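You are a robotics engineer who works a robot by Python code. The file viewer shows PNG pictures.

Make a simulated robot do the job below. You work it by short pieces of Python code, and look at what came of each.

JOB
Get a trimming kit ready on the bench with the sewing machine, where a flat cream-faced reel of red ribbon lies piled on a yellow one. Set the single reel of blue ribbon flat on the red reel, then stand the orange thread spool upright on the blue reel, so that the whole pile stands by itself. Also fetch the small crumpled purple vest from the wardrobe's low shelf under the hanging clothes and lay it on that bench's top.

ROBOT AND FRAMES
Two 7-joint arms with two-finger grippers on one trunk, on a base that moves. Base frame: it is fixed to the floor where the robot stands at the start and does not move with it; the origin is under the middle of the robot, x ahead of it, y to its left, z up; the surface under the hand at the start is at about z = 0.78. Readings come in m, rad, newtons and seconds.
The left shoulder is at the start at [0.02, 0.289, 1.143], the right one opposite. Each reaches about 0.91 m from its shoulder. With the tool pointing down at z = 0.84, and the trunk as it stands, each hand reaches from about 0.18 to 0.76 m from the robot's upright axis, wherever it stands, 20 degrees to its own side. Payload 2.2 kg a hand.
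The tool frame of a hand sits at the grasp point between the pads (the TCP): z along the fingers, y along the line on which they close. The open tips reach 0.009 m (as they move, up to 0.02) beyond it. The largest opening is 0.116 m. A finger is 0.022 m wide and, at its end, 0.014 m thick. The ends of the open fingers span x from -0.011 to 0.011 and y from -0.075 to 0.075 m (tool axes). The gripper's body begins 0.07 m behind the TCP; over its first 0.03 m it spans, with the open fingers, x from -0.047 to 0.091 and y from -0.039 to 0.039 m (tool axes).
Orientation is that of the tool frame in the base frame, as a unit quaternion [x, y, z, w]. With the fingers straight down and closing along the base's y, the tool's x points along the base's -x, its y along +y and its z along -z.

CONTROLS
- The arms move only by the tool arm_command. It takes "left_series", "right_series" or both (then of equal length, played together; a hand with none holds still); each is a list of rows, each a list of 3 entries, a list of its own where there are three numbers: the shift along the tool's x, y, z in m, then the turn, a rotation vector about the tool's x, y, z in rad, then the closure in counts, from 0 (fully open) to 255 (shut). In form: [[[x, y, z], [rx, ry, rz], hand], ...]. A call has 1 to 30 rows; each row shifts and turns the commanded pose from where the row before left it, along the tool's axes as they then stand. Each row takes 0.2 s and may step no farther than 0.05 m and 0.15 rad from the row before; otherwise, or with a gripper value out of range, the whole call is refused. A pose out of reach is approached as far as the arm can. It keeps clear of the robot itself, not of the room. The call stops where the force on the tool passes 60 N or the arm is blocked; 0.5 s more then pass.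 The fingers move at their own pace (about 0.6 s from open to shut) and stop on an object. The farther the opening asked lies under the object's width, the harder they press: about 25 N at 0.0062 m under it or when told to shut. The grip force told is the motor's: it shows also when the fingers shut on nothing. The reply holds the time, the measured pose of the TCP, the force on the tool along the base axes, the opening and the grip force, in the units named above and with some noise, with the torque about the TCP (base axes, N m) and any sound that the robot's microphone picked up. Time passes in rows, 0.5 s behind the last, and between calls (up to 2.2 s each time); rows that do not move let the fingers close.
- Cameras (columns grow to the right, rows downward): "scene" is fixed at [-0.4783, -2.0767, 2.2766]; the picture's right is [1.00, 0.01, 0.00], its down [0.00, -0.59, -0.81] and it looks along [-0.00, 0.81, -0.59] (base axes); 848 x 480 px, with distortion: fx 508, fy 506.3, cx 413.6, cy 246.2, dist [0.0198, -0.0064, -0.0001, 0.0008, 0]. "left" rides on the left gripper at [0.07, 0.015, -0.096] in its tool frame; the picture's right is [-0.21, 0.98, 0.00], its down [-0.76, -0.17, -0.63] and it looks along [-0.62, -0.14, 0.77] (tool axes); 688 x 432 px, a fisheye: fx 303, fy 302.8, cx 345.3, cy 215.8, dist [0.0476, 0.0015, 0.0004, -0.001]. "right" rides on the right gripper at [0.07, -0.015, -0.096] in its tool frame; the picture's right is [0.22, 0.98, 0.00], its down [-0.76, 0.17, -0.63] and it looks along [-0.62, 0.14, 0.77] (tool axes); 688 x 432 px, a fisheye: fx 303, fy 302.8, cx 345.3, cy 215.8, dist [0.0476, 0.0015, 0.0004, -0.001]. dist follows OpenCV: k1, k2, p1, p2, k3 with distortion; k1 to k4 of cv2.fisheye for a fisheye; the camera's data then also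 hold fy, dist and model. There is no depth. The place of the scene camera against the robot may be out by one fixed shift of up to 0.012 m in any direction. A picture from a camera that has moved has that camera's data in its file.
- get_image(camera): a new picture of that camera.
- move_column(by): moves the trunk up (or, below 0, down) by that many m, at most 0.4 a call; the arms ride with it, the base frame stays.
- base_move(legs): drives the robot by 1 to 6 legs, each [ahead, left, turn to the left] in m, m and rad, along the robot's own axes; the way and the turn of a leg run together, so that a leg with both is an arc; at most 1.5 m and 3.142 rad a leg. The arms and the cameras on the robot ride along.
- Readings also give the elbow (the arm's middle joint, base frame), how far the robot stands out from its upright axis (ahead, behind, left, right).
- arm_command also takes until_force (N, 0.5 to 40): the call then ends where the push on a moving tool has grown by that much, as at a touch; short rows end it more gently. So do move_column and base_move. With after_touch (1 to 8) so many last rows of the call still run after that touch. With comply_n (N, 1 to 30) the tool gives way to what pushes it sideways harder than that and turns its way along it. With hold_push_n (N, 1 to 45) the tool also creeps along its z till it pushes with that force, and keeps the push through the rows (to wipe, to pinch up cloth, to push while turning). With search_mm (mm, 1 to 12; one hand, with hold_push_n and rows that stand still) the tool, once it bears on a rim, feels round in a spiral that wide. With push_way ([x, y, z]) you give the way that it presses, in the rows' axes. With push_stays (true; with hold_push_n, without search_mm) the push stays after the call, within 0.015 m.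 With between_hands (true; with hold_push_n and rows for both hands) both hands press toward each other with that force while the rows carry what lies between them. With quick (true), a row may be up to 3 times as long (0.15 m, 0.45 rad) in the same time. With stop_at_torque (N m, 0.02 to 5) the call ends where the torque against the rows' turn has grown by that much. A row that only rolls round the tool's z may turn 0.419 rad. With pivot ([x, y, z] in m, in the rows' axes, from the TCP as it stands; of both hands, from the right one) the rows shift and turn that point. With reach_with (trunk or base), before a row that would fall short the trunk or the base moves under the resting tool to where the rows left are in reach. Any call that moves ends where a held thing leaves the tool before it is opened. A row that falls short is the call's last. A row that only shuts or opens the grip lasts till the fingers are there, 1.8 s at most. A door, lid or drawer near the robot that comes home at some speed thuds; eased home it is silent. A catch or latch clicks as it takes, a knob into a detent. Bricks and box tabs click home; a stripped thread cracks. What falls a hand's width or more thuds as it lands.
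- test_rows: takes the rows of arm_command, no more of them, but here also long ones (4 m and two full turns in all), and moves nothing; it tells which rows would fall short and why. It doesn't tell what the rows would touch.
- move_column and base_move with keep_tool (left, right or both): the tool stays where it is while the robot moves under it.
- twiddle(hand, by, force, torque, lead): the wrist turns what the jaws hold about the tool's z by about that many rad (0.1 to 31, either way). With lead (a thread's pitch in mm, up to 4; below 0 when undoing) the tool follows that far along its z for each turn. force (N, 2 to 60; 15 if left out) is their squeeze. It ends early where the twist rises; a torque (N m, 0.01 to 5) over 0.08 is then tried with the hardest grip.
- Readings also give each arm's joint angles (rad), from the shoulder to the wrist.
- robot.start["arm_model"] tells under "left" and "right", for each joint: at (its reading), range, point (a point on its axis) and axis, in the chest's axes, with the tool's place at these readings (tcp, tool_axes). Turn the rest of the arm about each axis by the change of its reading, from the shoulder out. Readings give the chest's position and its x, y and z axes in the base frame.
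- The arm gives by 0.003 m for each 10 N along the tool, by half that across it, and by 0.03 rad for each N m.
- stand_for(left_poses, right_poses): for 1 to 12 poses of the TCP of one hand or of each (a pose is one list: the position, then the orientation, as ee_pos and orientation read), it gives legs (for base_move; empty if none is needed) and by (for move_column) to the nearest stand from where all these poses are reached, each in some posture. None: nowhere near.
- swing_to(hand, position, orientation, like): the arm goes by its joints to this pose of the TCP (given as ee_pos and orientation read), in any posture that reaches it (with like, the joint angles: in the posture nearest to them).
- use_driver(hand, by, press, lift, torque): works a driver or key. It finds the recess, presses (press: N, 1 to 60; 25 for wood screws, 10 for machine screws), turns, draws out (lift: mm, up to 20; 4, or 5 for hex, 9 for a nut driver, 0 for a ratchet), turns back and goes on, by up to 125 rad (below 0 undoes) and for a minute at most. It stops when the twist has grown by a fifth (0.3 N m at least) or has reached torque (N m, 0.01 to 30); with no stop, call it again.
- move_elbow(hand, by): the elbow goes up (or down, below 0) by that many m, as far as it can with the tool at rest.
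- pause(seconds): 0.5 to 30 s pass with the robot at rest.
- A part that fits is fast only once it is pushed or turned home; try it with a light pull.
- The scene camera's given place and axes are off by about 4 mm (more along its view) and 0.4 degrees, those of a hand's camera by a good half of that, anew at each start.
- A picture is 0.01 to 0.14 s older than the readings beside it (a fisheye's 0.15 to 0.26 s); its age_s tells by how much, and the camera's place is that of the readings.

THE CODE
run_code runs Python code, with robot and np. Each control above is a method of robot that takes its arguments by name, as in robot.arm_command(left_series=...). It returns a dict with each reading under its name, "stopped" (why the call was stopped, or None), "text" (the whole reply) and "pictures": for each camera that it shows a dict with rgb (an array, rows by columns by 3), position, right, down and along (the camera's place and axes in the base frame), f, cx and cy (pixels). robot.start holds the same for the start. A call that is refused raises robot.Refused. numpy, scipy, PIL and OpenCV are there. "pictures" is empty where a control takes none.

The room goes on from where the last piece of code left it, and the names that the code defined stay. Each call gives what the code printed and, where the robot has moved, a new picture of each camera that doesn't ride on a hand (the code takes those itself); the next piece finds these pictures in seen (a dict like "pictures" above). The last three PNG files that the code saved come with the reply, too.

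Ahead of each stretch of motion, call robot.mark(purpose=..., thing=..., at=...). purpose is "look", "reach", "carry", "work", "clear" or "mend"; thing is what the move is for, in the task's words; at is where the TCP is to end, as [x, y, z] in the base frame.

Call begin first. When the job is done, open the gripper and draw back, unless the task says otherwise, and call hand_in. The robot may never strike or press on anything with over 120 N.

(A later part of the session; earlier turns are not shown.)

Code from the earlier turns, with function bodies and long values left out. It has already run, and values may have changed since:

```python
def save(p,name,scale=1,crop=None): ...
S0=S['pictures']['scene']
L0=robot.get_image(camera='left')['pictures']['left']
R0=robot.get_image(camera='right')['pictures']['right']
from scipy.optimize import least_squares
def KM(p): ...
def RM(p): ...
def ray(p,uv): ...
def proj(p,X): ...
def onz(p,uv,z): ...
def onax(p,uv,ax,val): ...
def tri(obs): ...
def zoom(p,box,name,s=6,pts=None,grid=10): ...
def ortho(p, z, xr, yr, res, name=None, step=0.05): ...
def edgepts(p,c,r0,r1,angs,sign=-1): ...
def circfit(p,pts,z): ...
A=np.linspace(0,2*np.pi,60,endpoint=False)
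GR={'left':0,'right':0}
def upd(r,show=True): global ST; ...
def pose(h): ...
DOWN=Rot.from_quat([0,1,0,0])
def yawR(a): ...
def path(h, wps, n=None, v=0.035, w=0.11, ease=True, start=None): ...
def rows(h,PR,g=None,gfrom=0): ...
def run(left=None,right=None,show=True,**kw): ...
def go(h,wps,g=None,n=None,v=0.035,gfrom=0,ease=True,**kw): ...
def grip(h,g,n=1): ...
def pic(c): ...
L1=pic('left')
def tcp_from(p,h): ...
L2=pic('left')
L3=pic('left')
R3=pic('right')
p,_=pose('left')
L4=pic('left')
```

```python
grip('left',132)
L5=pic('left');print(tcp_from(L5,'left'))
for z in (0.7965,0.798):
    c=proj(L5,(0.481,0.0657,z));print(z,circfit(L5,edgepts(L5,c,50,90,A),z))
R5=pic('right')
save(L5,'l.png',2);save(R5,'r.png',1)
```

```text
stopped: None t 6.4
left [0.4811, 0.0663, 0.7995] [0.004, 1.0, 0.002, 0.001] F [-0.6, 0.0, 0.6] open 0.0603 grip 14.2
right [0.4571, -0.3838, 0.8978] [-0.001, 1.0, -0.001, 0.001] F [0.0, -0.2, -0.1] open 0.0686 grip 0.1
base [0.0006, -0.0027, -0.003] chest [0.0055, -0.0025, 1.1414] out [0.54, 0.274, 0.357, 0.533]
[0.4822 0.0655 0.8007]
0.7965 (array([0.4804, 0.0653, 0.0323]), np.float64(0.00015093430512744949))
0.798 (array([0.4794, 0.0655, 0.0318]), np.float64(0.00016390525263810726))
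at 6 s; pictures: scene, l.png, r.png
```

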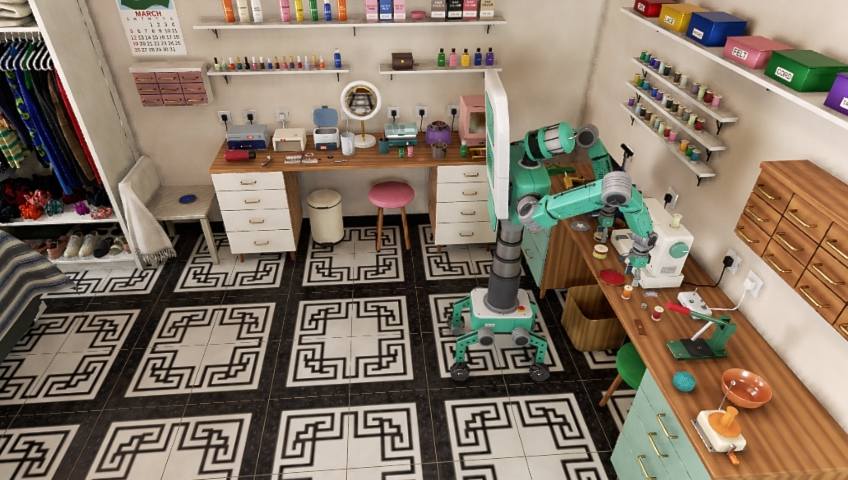

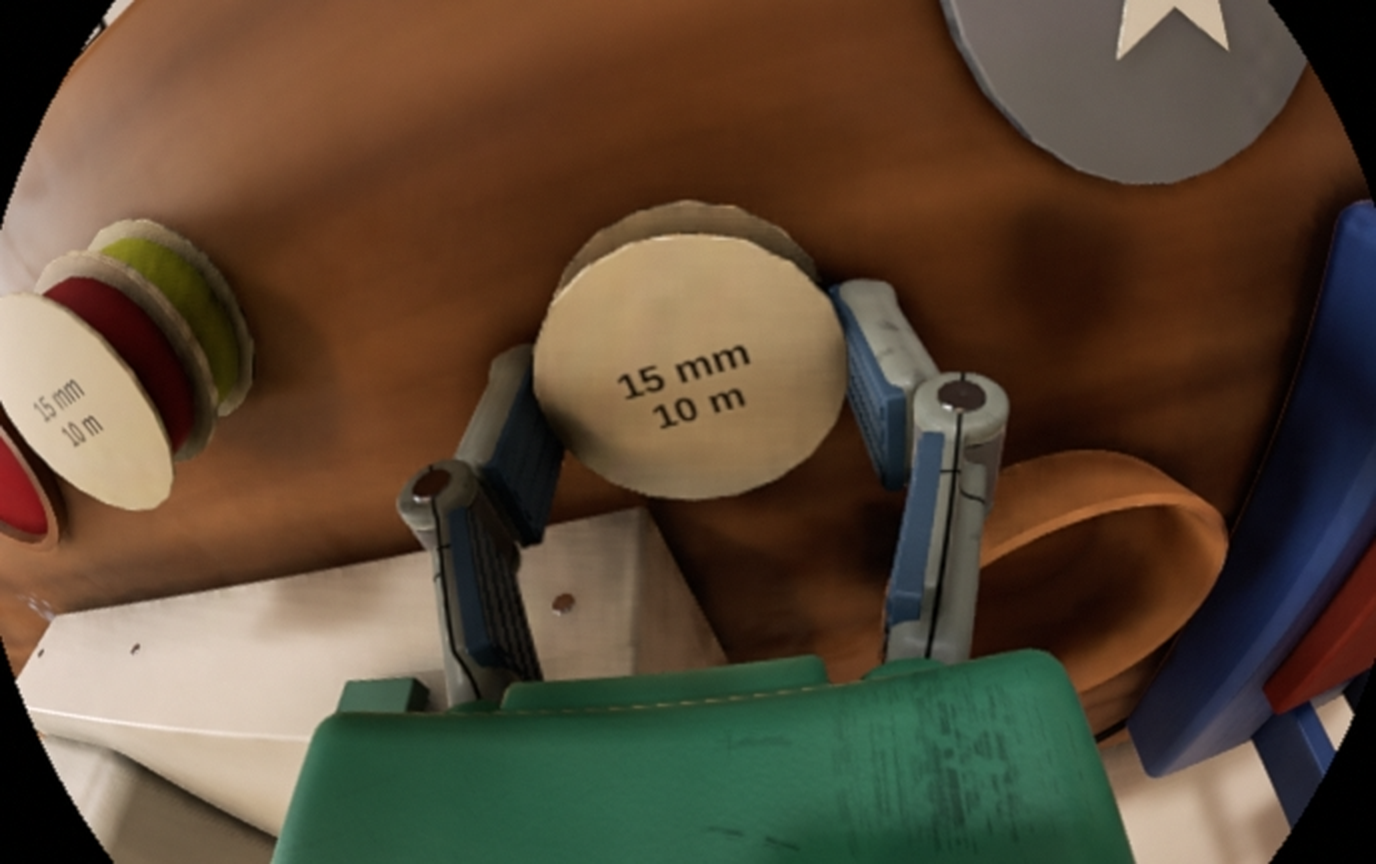

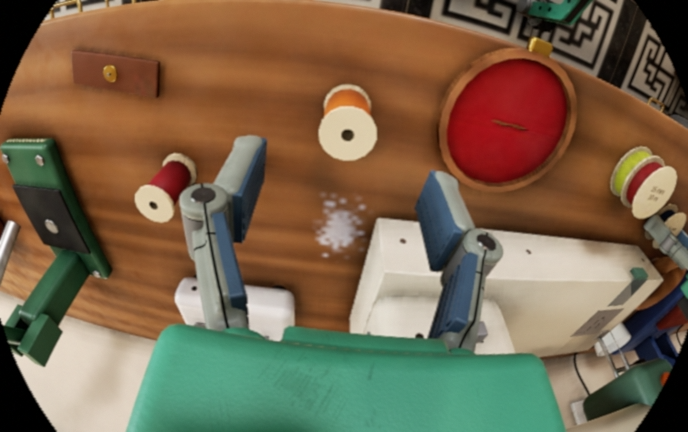

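```python
robot.mark(purpose='carry',thing='single reel of blue ribbon',at=[0.436,-0.074,0.841])
go('left',[((0.474,0.060,0.845),DOWN),((0.448,0.0,0.877),DOWN),((0.4362,-0.074,0.864),DOWN)],v=0.028)
L6=pic('left');R6=pic('right');save(L6,'l.png',2);zoom(R6,(560,100,688,280),'r.png',6)
```

```text
stopped: None t 8.8
left [0.4349, -0.0728, 0.8658] [0.0, 1.0, -0.002, 0.0] F [-0.3, -0.6, -0.5] open 0.0601 grip 24.2
right [0.4569, -0.3836, 0.8979] [-0.001, 1.0, -0.001, 0.001] F [0.2, -0.5, 0.7] open 0.0686 grip 0.1
base [0.0006, -0.0027, -0.003] chest [0.0052, -0.0033, 1.141] out [0.516, 0.274, 0.358, 0.537]
at 9 s; pictures: scene, l.png, r.png
```

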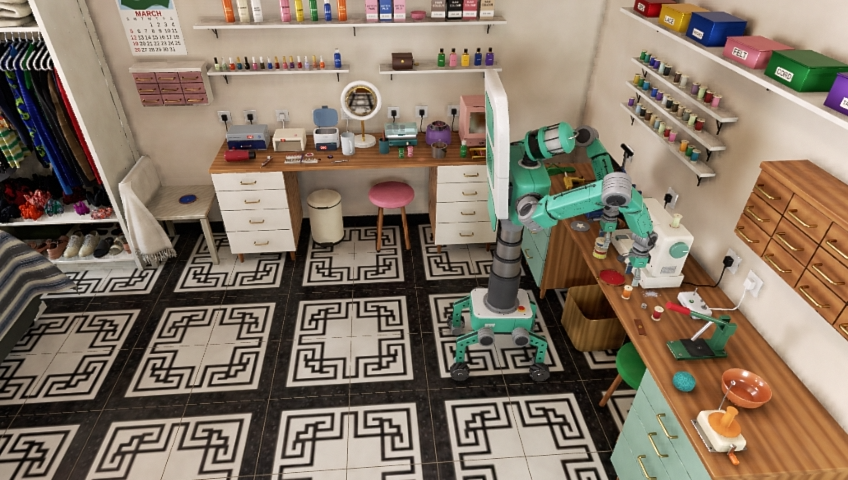

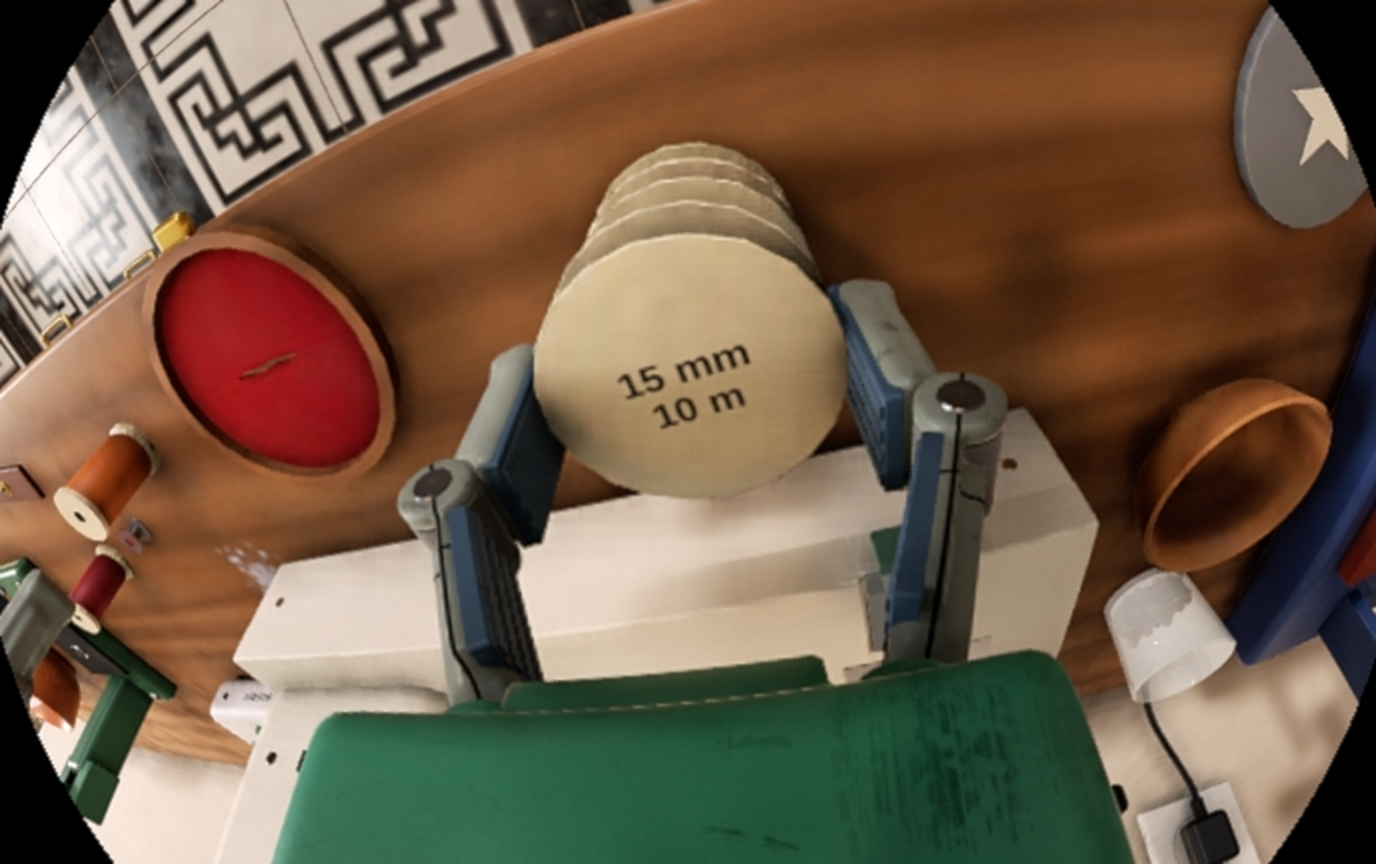

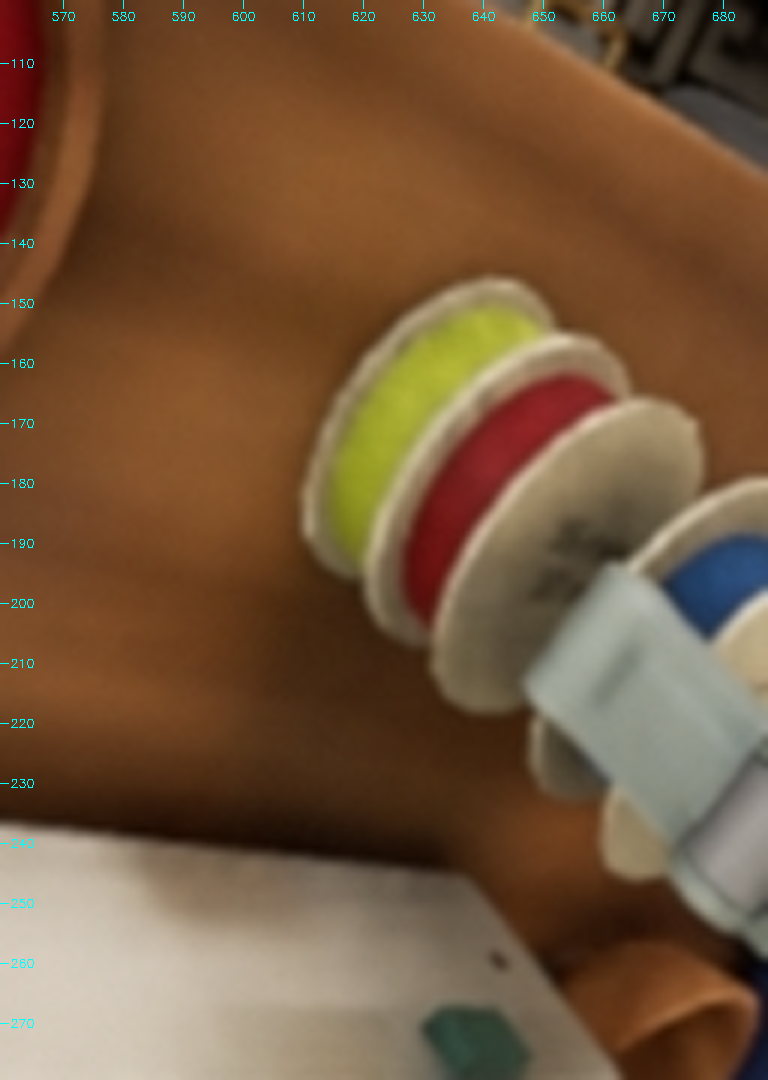

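```python
L6=pic('left');R6=pic('right');T=tcp_from(L6,'left');print(T)
def circ(c,r=0.0322,n=60): 
    a=np.linspace(0,2*np.pi,n);return np.array(c)+np.c_[r*np.cos(a),r*np.sin(a),0*a]
zb=T[2]-0.004
c=proj(L6,(T[0],T[1],zb));f=circfit(L6,edgepts(L6,c,55,85,A),zb)[0];print(f)
C=np.r_[circ((0.4356,-0.074,0.8185)),circ((f[0],f[1],zb)),circ((f[0],f[1],zb-0.02))]
zoom(L6,(260,55,440,190),'a.png',7,proj(L6,C));zoom(R6,(580,120,688,260),'b.png',7,proj(R6,C))
```

```text
[ 0.4359 -0.0731  0.8652]
[ 0.4339 -0.0734  0.0321]
at 9 s; pictures: a.png, b.png
```

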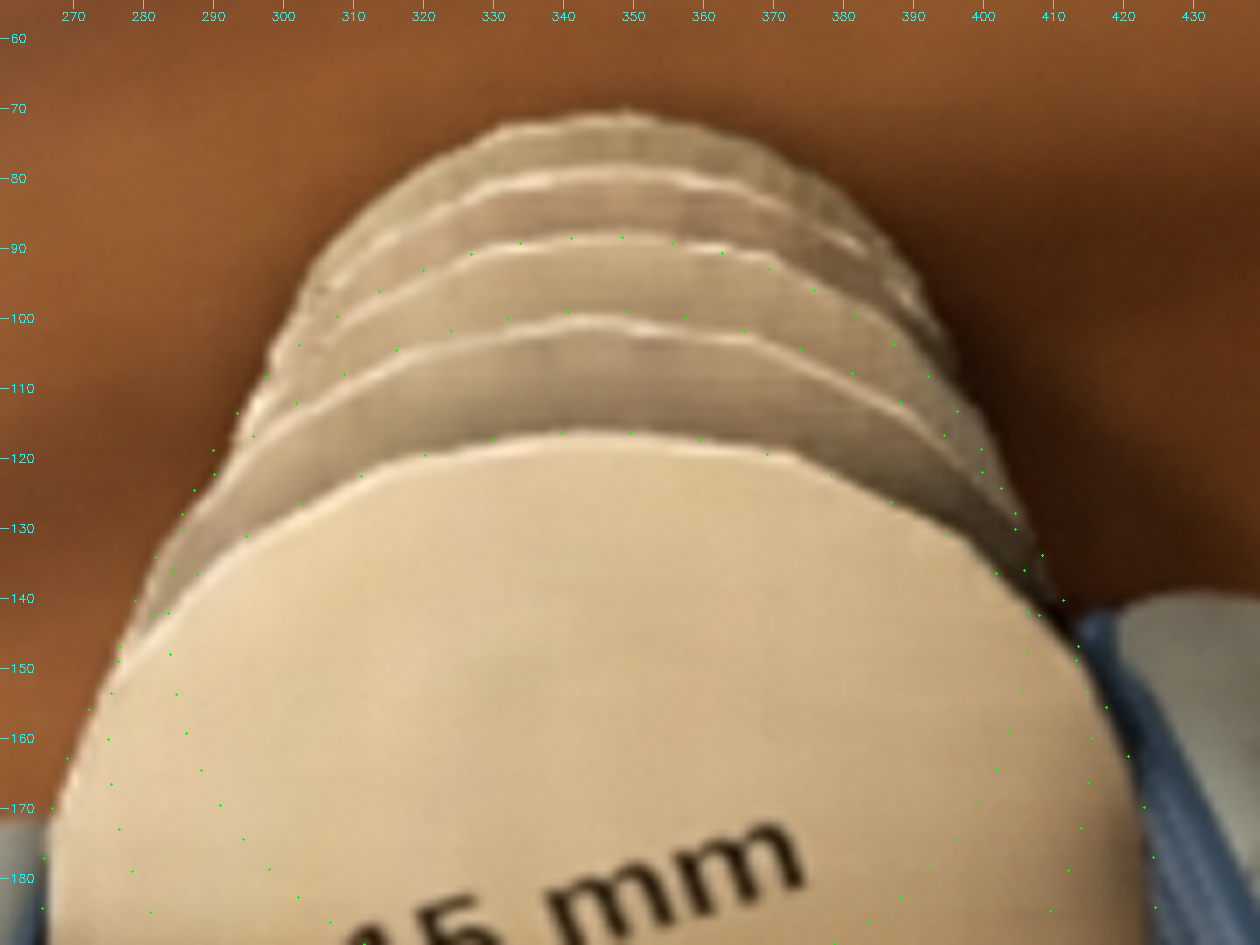

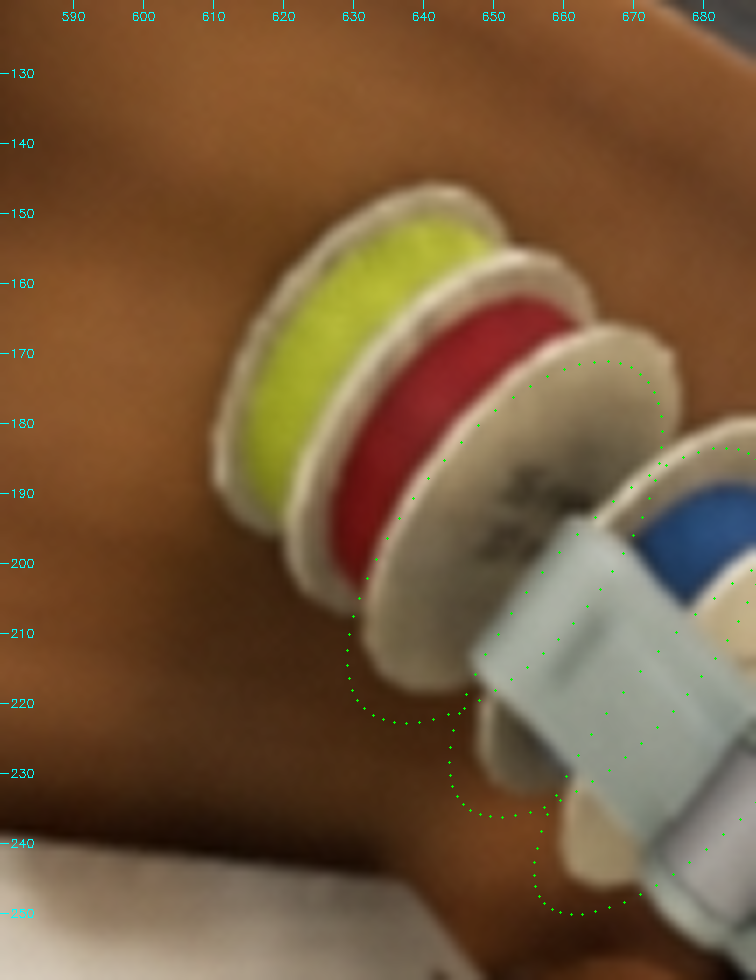

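```python
def steps(h,ds,g=None):
    _,R=pose(h)
    return [[R.inv().apply(d).tolist(),[0,0,0],int(GR[h] if g is None else g)] for d in ds]
r=run(left=steps('left',[(0.0003,-0.0001,-0.005)]*4+[(0,0,-0.0013)]*7),until_force=2.5)
print(r['text'][:400])
L7=pic('left');R7=pic('right');save(L7,'l.png',1.5);zoom(R7,(560,100,688,280),'r.png',6)
```

```text
stopped: stopped in row 10 (left hand): the force on the tool changed by as much as was asked; the commanded pose now lies on the row's line, as far along as the tool got t 11.3
left [0.4377, -0.0748, 0.8403] [0.0, 1.0, -0.002, 0.0] F [-0.4, 0.0, 0.1] open 0.0601 grip 23.7
right [0.457, -0.3838, 0.8977] [-0.001, 1.0, -0.001, 0.001] F [-0.8, 0.5, 1.1] open 0.0686 grip 0.1
base [0.0006, -0.0027, -0.003] chest [0.0053, -0.0033, 1.1406] out [0.516, 0.274, 0.356, 0.537]
t: 11.3
left_ee_pos: [0.4377, -0.0748, 0.8403]
left_orientation: [0.0, 1.0, -0.002, 0.0]
left_force: [-0.4, 0.0, 0.1]
left_ft_torque: [0.0, 0.01, -0.01]
left_opening: 0.0601
left_grasp_force: 23.7
left_joint angles: [2.014, -0.272, 0.778, 1.503, -0.878, -0.796, 1.3]
left_elbow: [0.3395, 0.1704, 1.2707]
right_ee_pos: [0.457, -0.3838, 0.8977]
right_orientation: [-0.001, 1.0, -0.001, 0.001]
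right_for
at 11 s; pictures: scene, l.png, r.png
```

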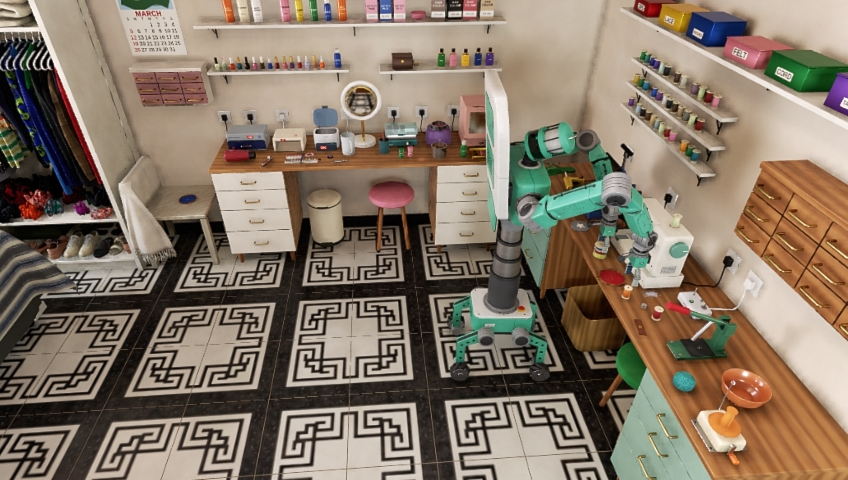

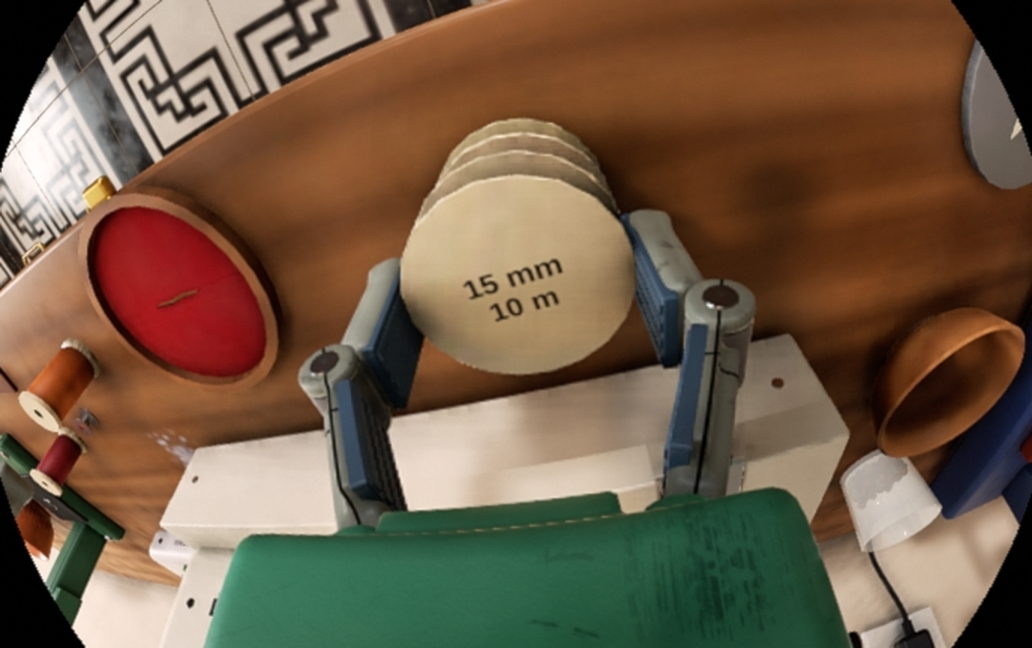

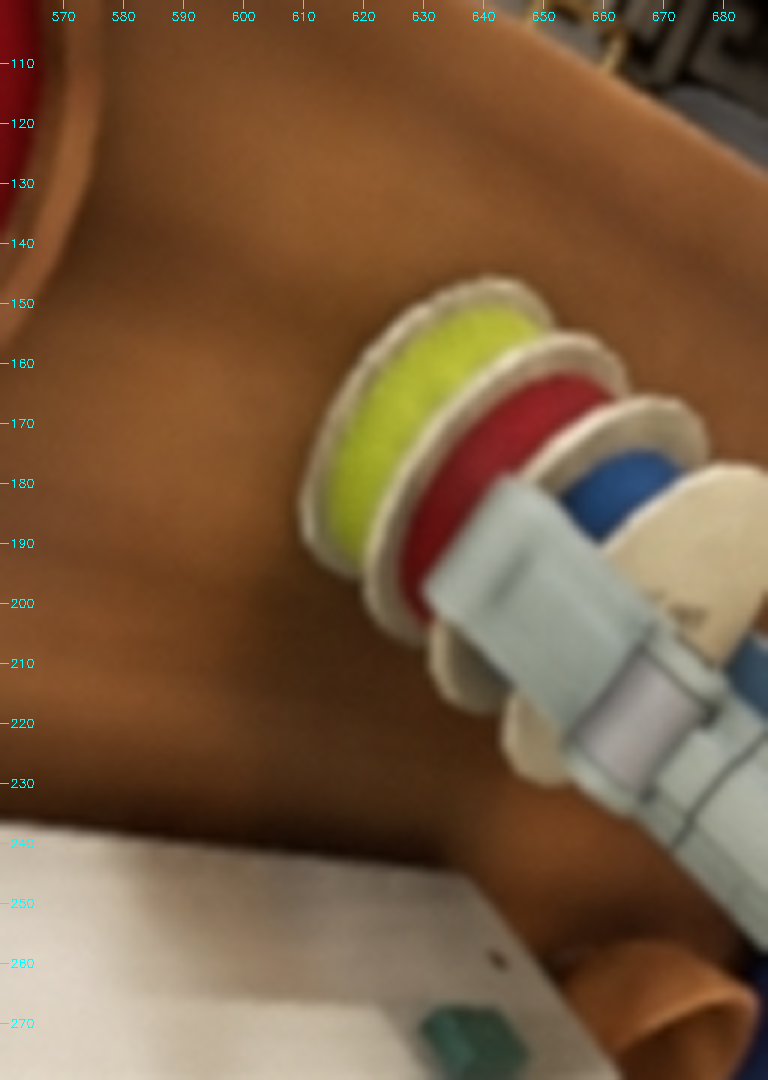

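```python
print('spool',circfit(R7,edgepts(R7,(348,134),20,34,A),0.831)[0],tcp_from(R7,'right'))
robot.mark(purpose='clear',thing='single reel of blue ribbon',at=[0.437,-0.074,0.89])
grip('left',60)
robot.mark(purpose='reach',thing='orange thread spool',at=[0.456,-0.3825,0.825])
lr=rows('left',path('left',[((0.436,-0.074,0.885),DOWN),((0.39,0.02,0.96),DOWN),((0.33,0.17,0.98),DOWN)],n=12))
rr=rows('right',path('right',[((0.4562,-0.3825,0.8265),None)],n=12))
run(left=lr,right=rr)
L8=pic('left');R8=pic('right');save(L8,'l.png',1.5);save(R8,'r.png',2)
```

```text
spool [ 0.4547 -0.3831  0.0172] [ 0.4549 -0.3842  0.897 ]
stopped: None t 12.1
left [0.4373, -0.0751, 0.8415] [0.0, 1.0, -0.001, 0.0] F [0.3, -0.4, -0.4] open 0.0873 grip 0.1
right [0.457, -0.3838, 0.8978] [-0.001, 1.0, -0.001, 0.001] F [-0.3, -0.4, -0.1] open 0.0686 grip 0.0
base [0.0006, -0.0027, -0.003] chest [0.0053, -0.0033, 1.1406] out [0.516, 0.274, 0.356, 0.537]
stopped: None t 15.1
left [0.327, 0.1704, 0.9794] [0.0, 1.0, -0.002, 0.0] F [-0.9, 0.2, -0.8] open 0.0873 grip 0.0
right [0.4566, -0.3831, 0.8253] [-0.001, 1.0, -0.001, 0.001] F [0.6, 0.3, -0.3] open 0.0686 grip 0.1
base [0.0006, -0.0027, -0.003] chest [0.0051, -0.0018, 1.1426] out [0.515, 0.274, 0.473, 0.519]
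at 15 s; pictures: scene, l.png, r.png
```

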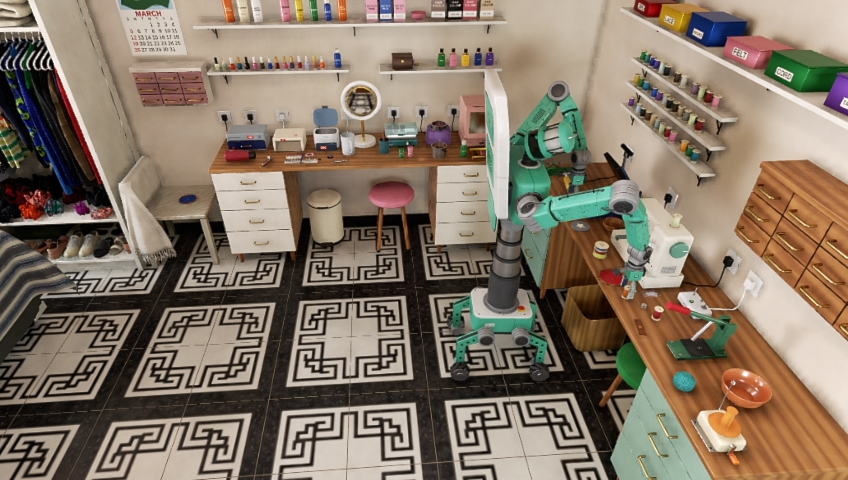

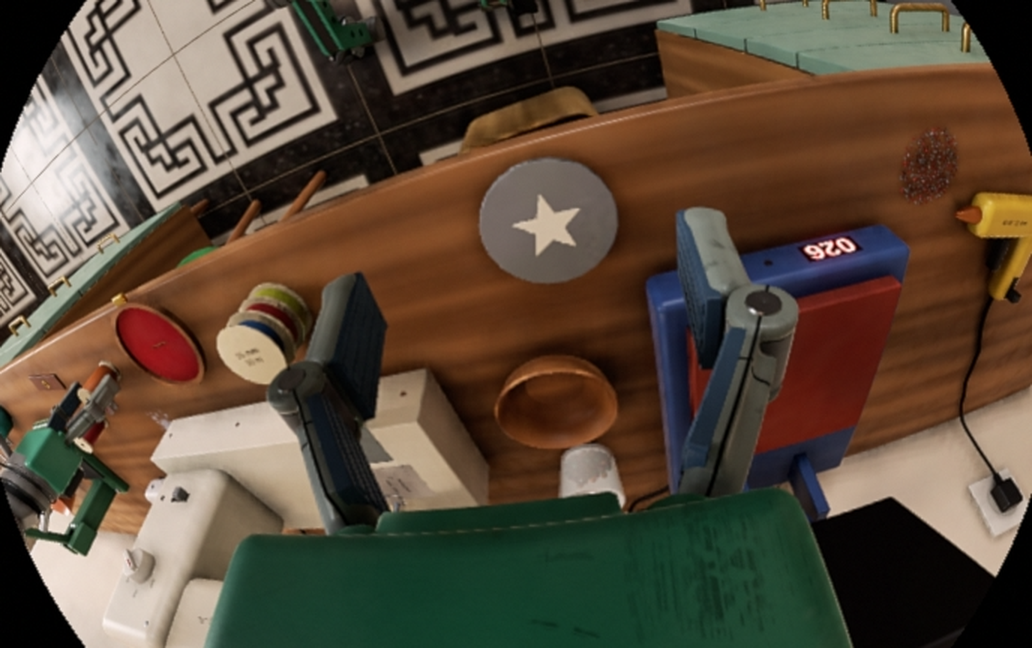

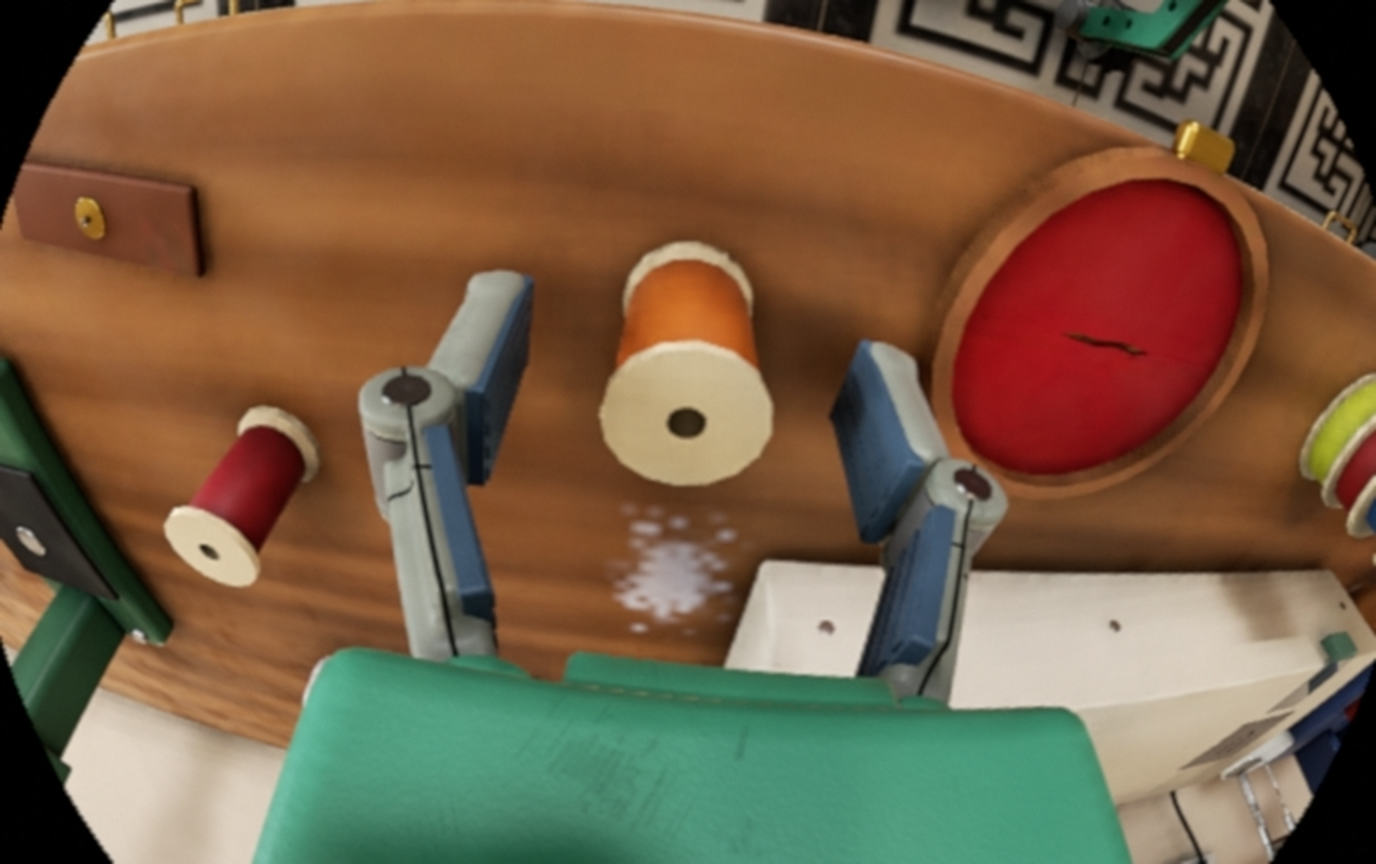

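```python
R8=pic('right');T=tcp_from(R8,'right')
f=circfit(R8,edgepts(R8,(343,207),28,50,A),0.831)[0];print(f,T)
if np.hypot(*(f[:2]-T[:2]))<0.005:
    grip('right',197)
R9=pic('right');save(R9,'r.png',1.5)
print(circfit(R9,edgepts(R9,(343,207),28,50,A),0.831)[0],tcp_from(R9,'right'))
```

```text
[ 0.455  -0.3853  0.0171] [ 0.4557 -0.3845  0.8256]
stopped: None t 16.3
left [0.3271, 0.1704, 0.9792] [0.0, 1.0, -0.001, 0.0] F [0.1, 0.1, -0.1] open 0.0873 grip 0.1
right [0.4565, -0.3829, 0.8256] [-0.001, 1.0, 0.0, -0.001] F [-1.1, -0.6, 0.6] open 0.0324 grip 19.8
base [0.0006, -0.0027, -0.003] chest [0.0051, -0.0017, 1.1425] out [0.515, 0.274, 0.473, 0.52]
[ 0.4566 -0.3839  0.0175] [ 0.4559 -0.3842  0.8266]
at 16 s; pictures: scene, r.png
```

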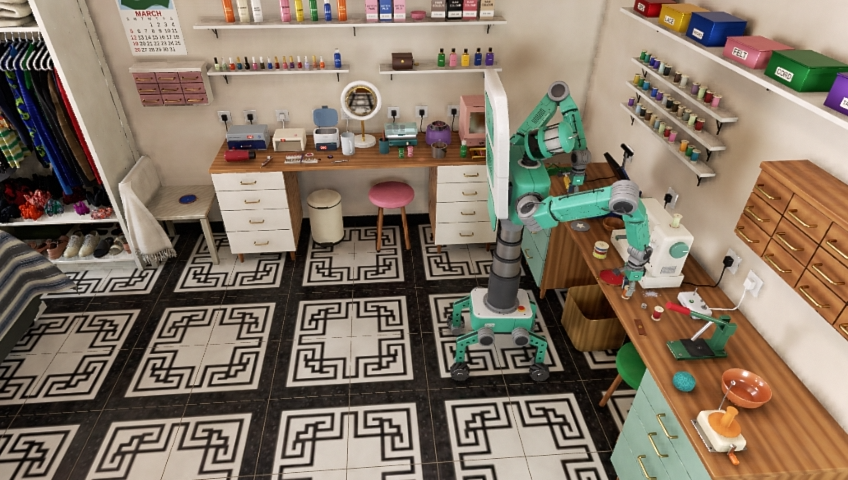

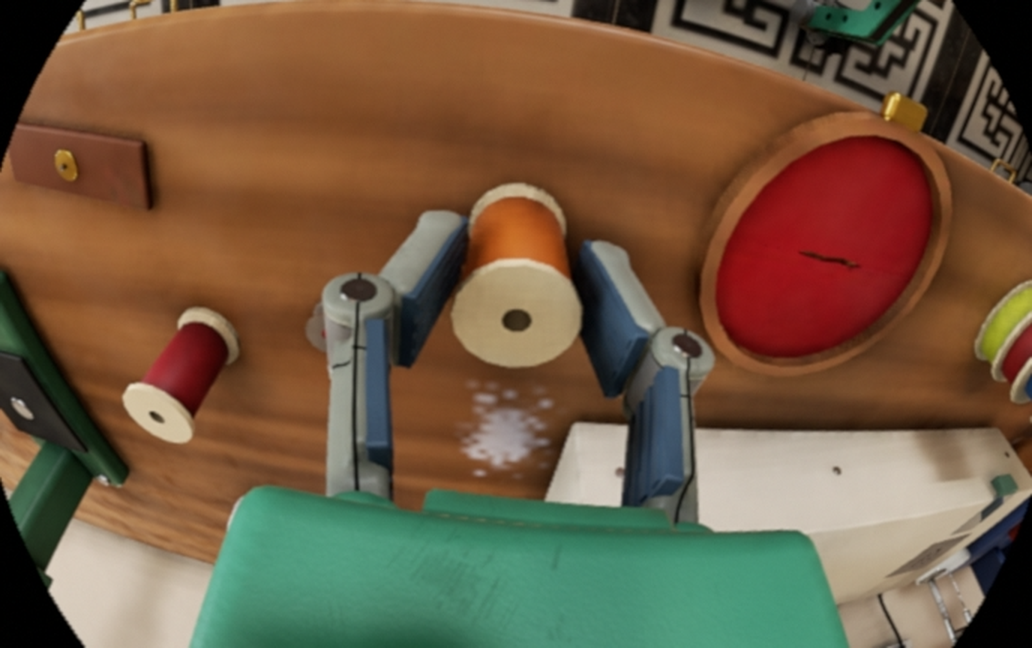

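```python
robot.mark(purpose='carry',thing='orange thread spool',at=[0.436,-0.075,0.887])
go('right',[((0.455,-0.378,0.865),None),((0.443,-0.22,0.925),None),((0.436,-0.075,0.909),None)],v=0.035)
R10=pic('right');L10=pic('left');save(R10,'r.png',2);zoom(L10,(110,160,260,320),'l.png',6)
```

```text
stopped: None t 20.0
left [0.3276, 0.1716, 0.9781] [0.0, 1.0, -0.002, 0.0] F [-0.2, 0.3, -0.4] open 0.0873 grip 0.0
right [0.4346, -0.0746, 0.9076] [-0.001, 1.0, -0.001, -0.001] F [0.3, -0.3, -0.1] open 0.0324 grip 20.3
base [0.0006, -0.0027, -0.003] chest [0.0044, 0.0013, 1.1413] out [0.493, 0.274, 0.475, 0.35]
at 20 s; pictures: scene, r.png, l.png
```

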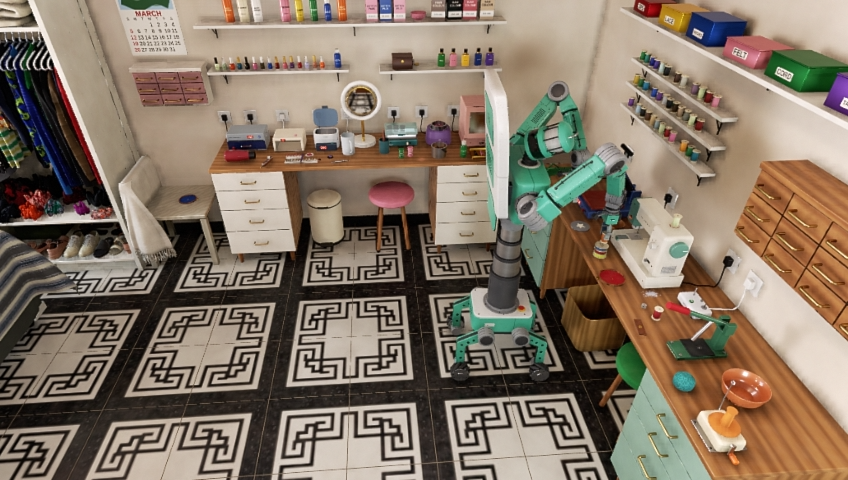

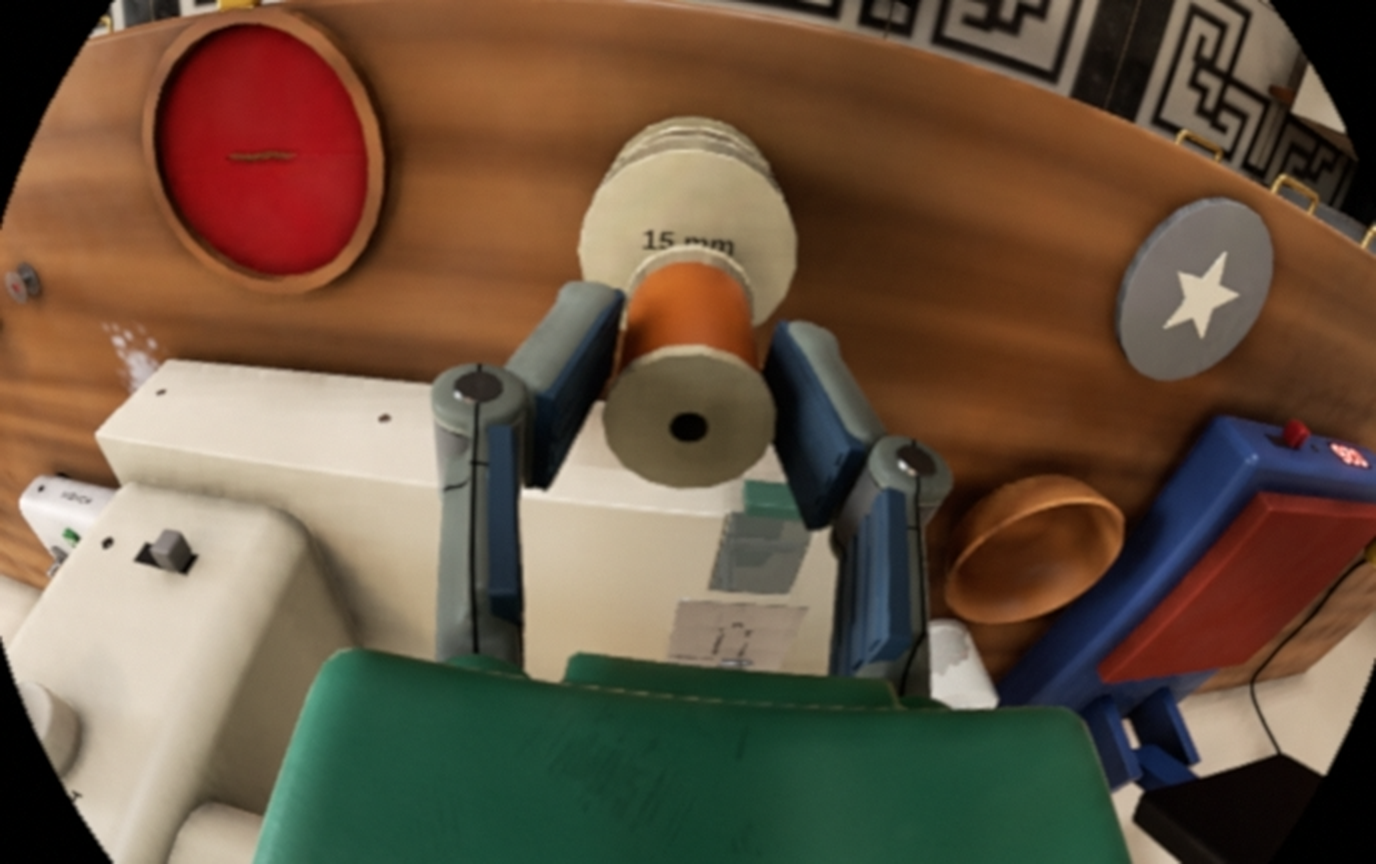

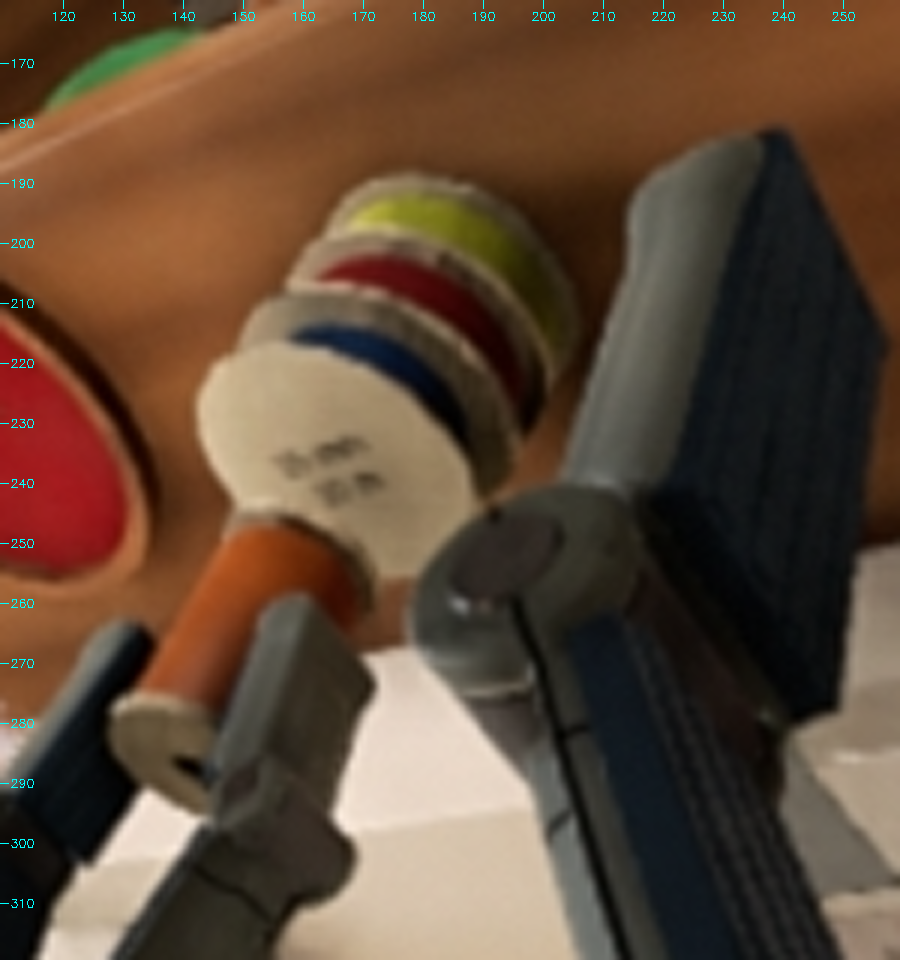

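```python
R10=pic('right');T=tcp_from(R10,'right')
e=edgepts(R10,(344,125),44,60,np.r_[np.linspace(2.9,3.7,12),np.linspace(-0.4,0.7,14)])
zt=0.8385
P=onz(R10,e,zt)[:,:2];f=least_squares(lambda q:np.linalg.norm(P-q,axis=1)-0.0322,[0.435,-0.075],loss='cauchy',f_scale=5e-4).x
fs=circfit(R9,edgepts(R9,(343,207),28,50,A),0.8315)[0][:2]-tcp_from(R9,'right')[:2]+T[:2]
print(f,circfit(R10,e,zt),fs,T, onz(R10,(344,74.5),zt))
d=np.clip(f-fs,-0.004,0.004);print(d)
r=run(right=steps('right',[(d[0]/3,d[1]/3,-0.005)]*3+[(0,0,-0.0025)]+[(0,0,-0.0012)]*8),until_force=2.5)
R11=pic('right');L11=pic('left');save(R11,'r.png',1.5);zoom(L11,(110,160,260,320),'l.png',6)
```

```text
[ 0.4315 -0.0772] (array([ 0.4311, -0.0772,  0.0319]), np.float64(0.0001256809006013153)) [ 0.4342 -0.0755] [ 0.4339 -0.0757  0.9082] [ 0.4003 -0.0835  0.8385]
[-0.0028 -0.0017]
stopped: stopped in row 10 (right hand): the force on the tool changed by as much as was asked; the commanded pose now lies on the row's line, as far along as the tool got t 22.6
left [0.3275, 0.1717, 0.9781] [0.0, 1.0, -0.002, 0.0] F [-0.1, 0.5, 0.1] open 0.0873 grip 0.1
right [0.4346, -0.0769, 0.8855] [-0.001, 1.0, 0.0, -0.001] F [0.0, 0.8, 1.1] open 0.0324 grip 20.1
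base [0.0006, -0.0027, -0.003] chest [0.0042, 0.0014, 1.1413] out [0.491, 0.274, 0.476, 0.351]
at 23 s; pictures: scene, r.png, l.png
```

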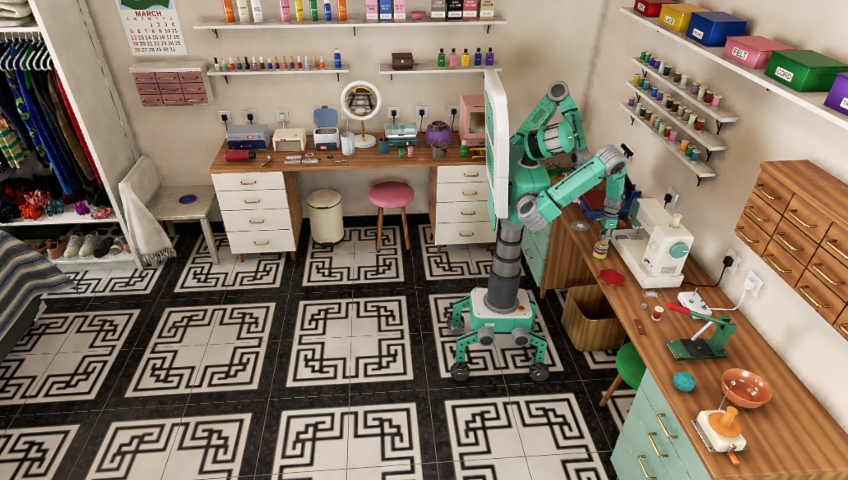

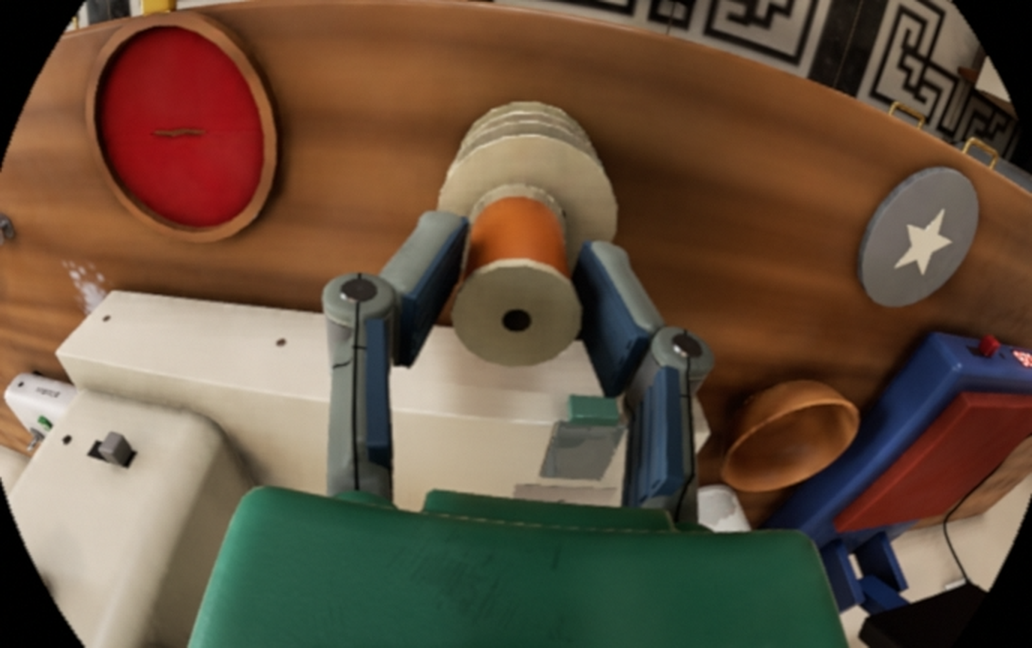

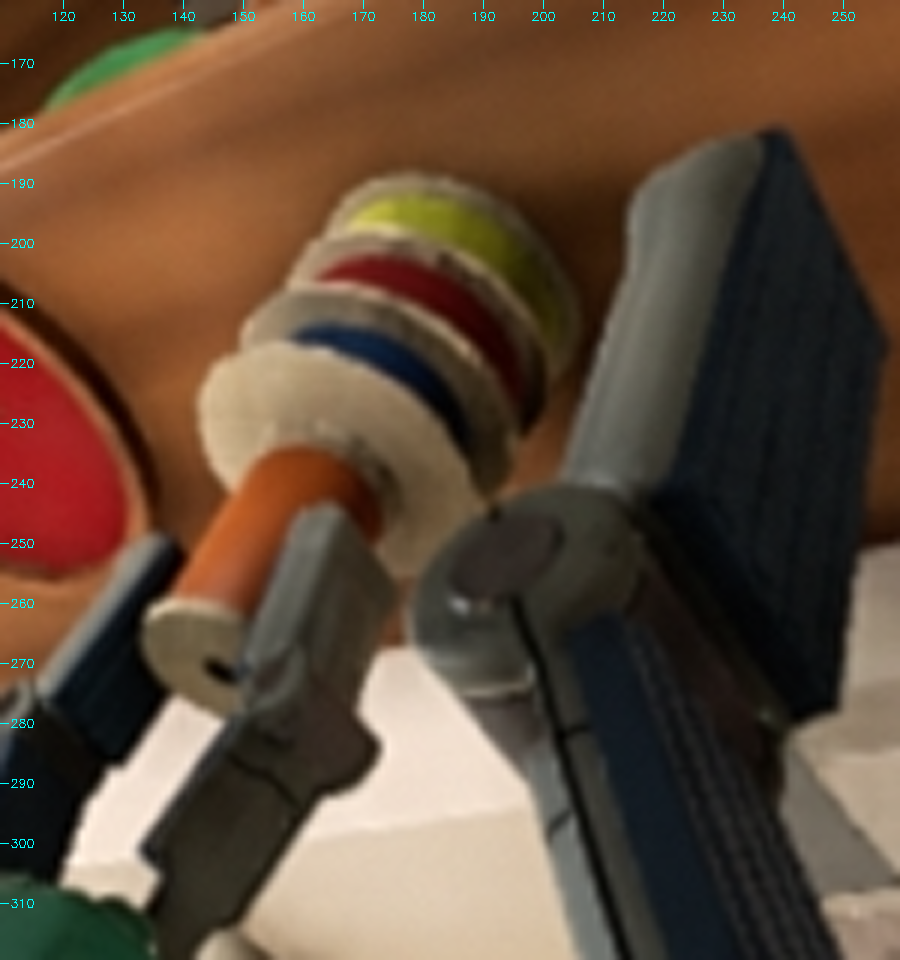

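```python
imgs=[pic('scene') for _ in range(8)]
SA=dict(imgs[0]);SA['rgb']=np.mean([i['rgb'] for i in imgs],0).astype(np.uint8)
def gam(p,g=0.6):
    q=dict(p);q['rgb']=(255*(p['rgb']/255.)**g).astype(np.uint8);return q
zoom(gam(SA),(0,200,200,400),'a.png',6)
zoom(gam(SA),(0,0,200,240),'b.png',5)
c0=onz(SA,(141,270),0);print('panel foot',c0, onz(SA,(60,272),0),onz(SA,(135,268),0))
th=np.radians(4.67);E=np.array([np.cos(th),np.sin(th),0]);N=np.array([-np.sin(th),np.cos(th),0])
def onpl(p,uv,n,x0):
    d=ray(p,uv);o=np.array(p['position']);return o+d*((np.array(x0)-o)@n)/(d@n)
for uv in [(80,220),(117,218.5),(10,223),(80,223),(90,260),(83,130),(45,35),(20,28)]: print(uv,onpl(SA,uv,N,c0))
for z in (0.40,0.43,0.46): print('vest',z,onz(SA,(81,208),z),onz(SA,(73,208),z),onz(SA,(89,210),z))
for uv in [(68,194),(99,184),(90,180),(88,186),(17,167)]: print('hem',uv,onpl(SA,uv,N,c0+0.08*N))
print(robot.stand_for.__doc__)
```

```text
panel foot [-2.441   0.7578  0.    ] [-3.0005  0.7324  0.    ] [-2.4938  0.7805  0.    ]
(80, 220) [-2.6936  0.7371  0.4384]
(117, 218.5) [-2.4602  0.7562  0.4391]
(10, 223) [-3.1291  0.7016  0.436 ]
(80, 223) [-2.7022  0.7364  0.4151]
(90, 260) [-2.7492  0.7326  0.1083]
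(83, 130) [-2.4462  0.7574  1.0607]
(45, 35) [-2.4409  0.7578  1.592 ]
(20, 28) [-2.55    0.7489  1.6279]
vest 0.4 [-2.8151  0.9493  0.4   ] [-2.8702  0.9488  0.4   ] [-2.7462  0.9234  0.4   ]
vest 0.43 [-2.7777  0.9009  0.43  ] [-2.8319  0.9004  0.43  ] [-2.71    0.8755  0.43  ]
vest 0.46 [-2.7404  0.8525  0.46  ] [-2.7937  0.8521  0.46  ] [-2.6737  0.8275  0.46  ]
hem (68, 194) [-2.7526  0.8126  0.5919]
hem (99, 184) [-2.5364  0.8303  0.6576]
hem (90, 180) [-2.5809  0.8266  0.6887]
hem (88, 186) [-2.6087  0.8244  0.6457]
hem (17, 167) [-2.9775  0.7942  0.796 ]
None
at 23 s; pictures: a.png, b.png
```

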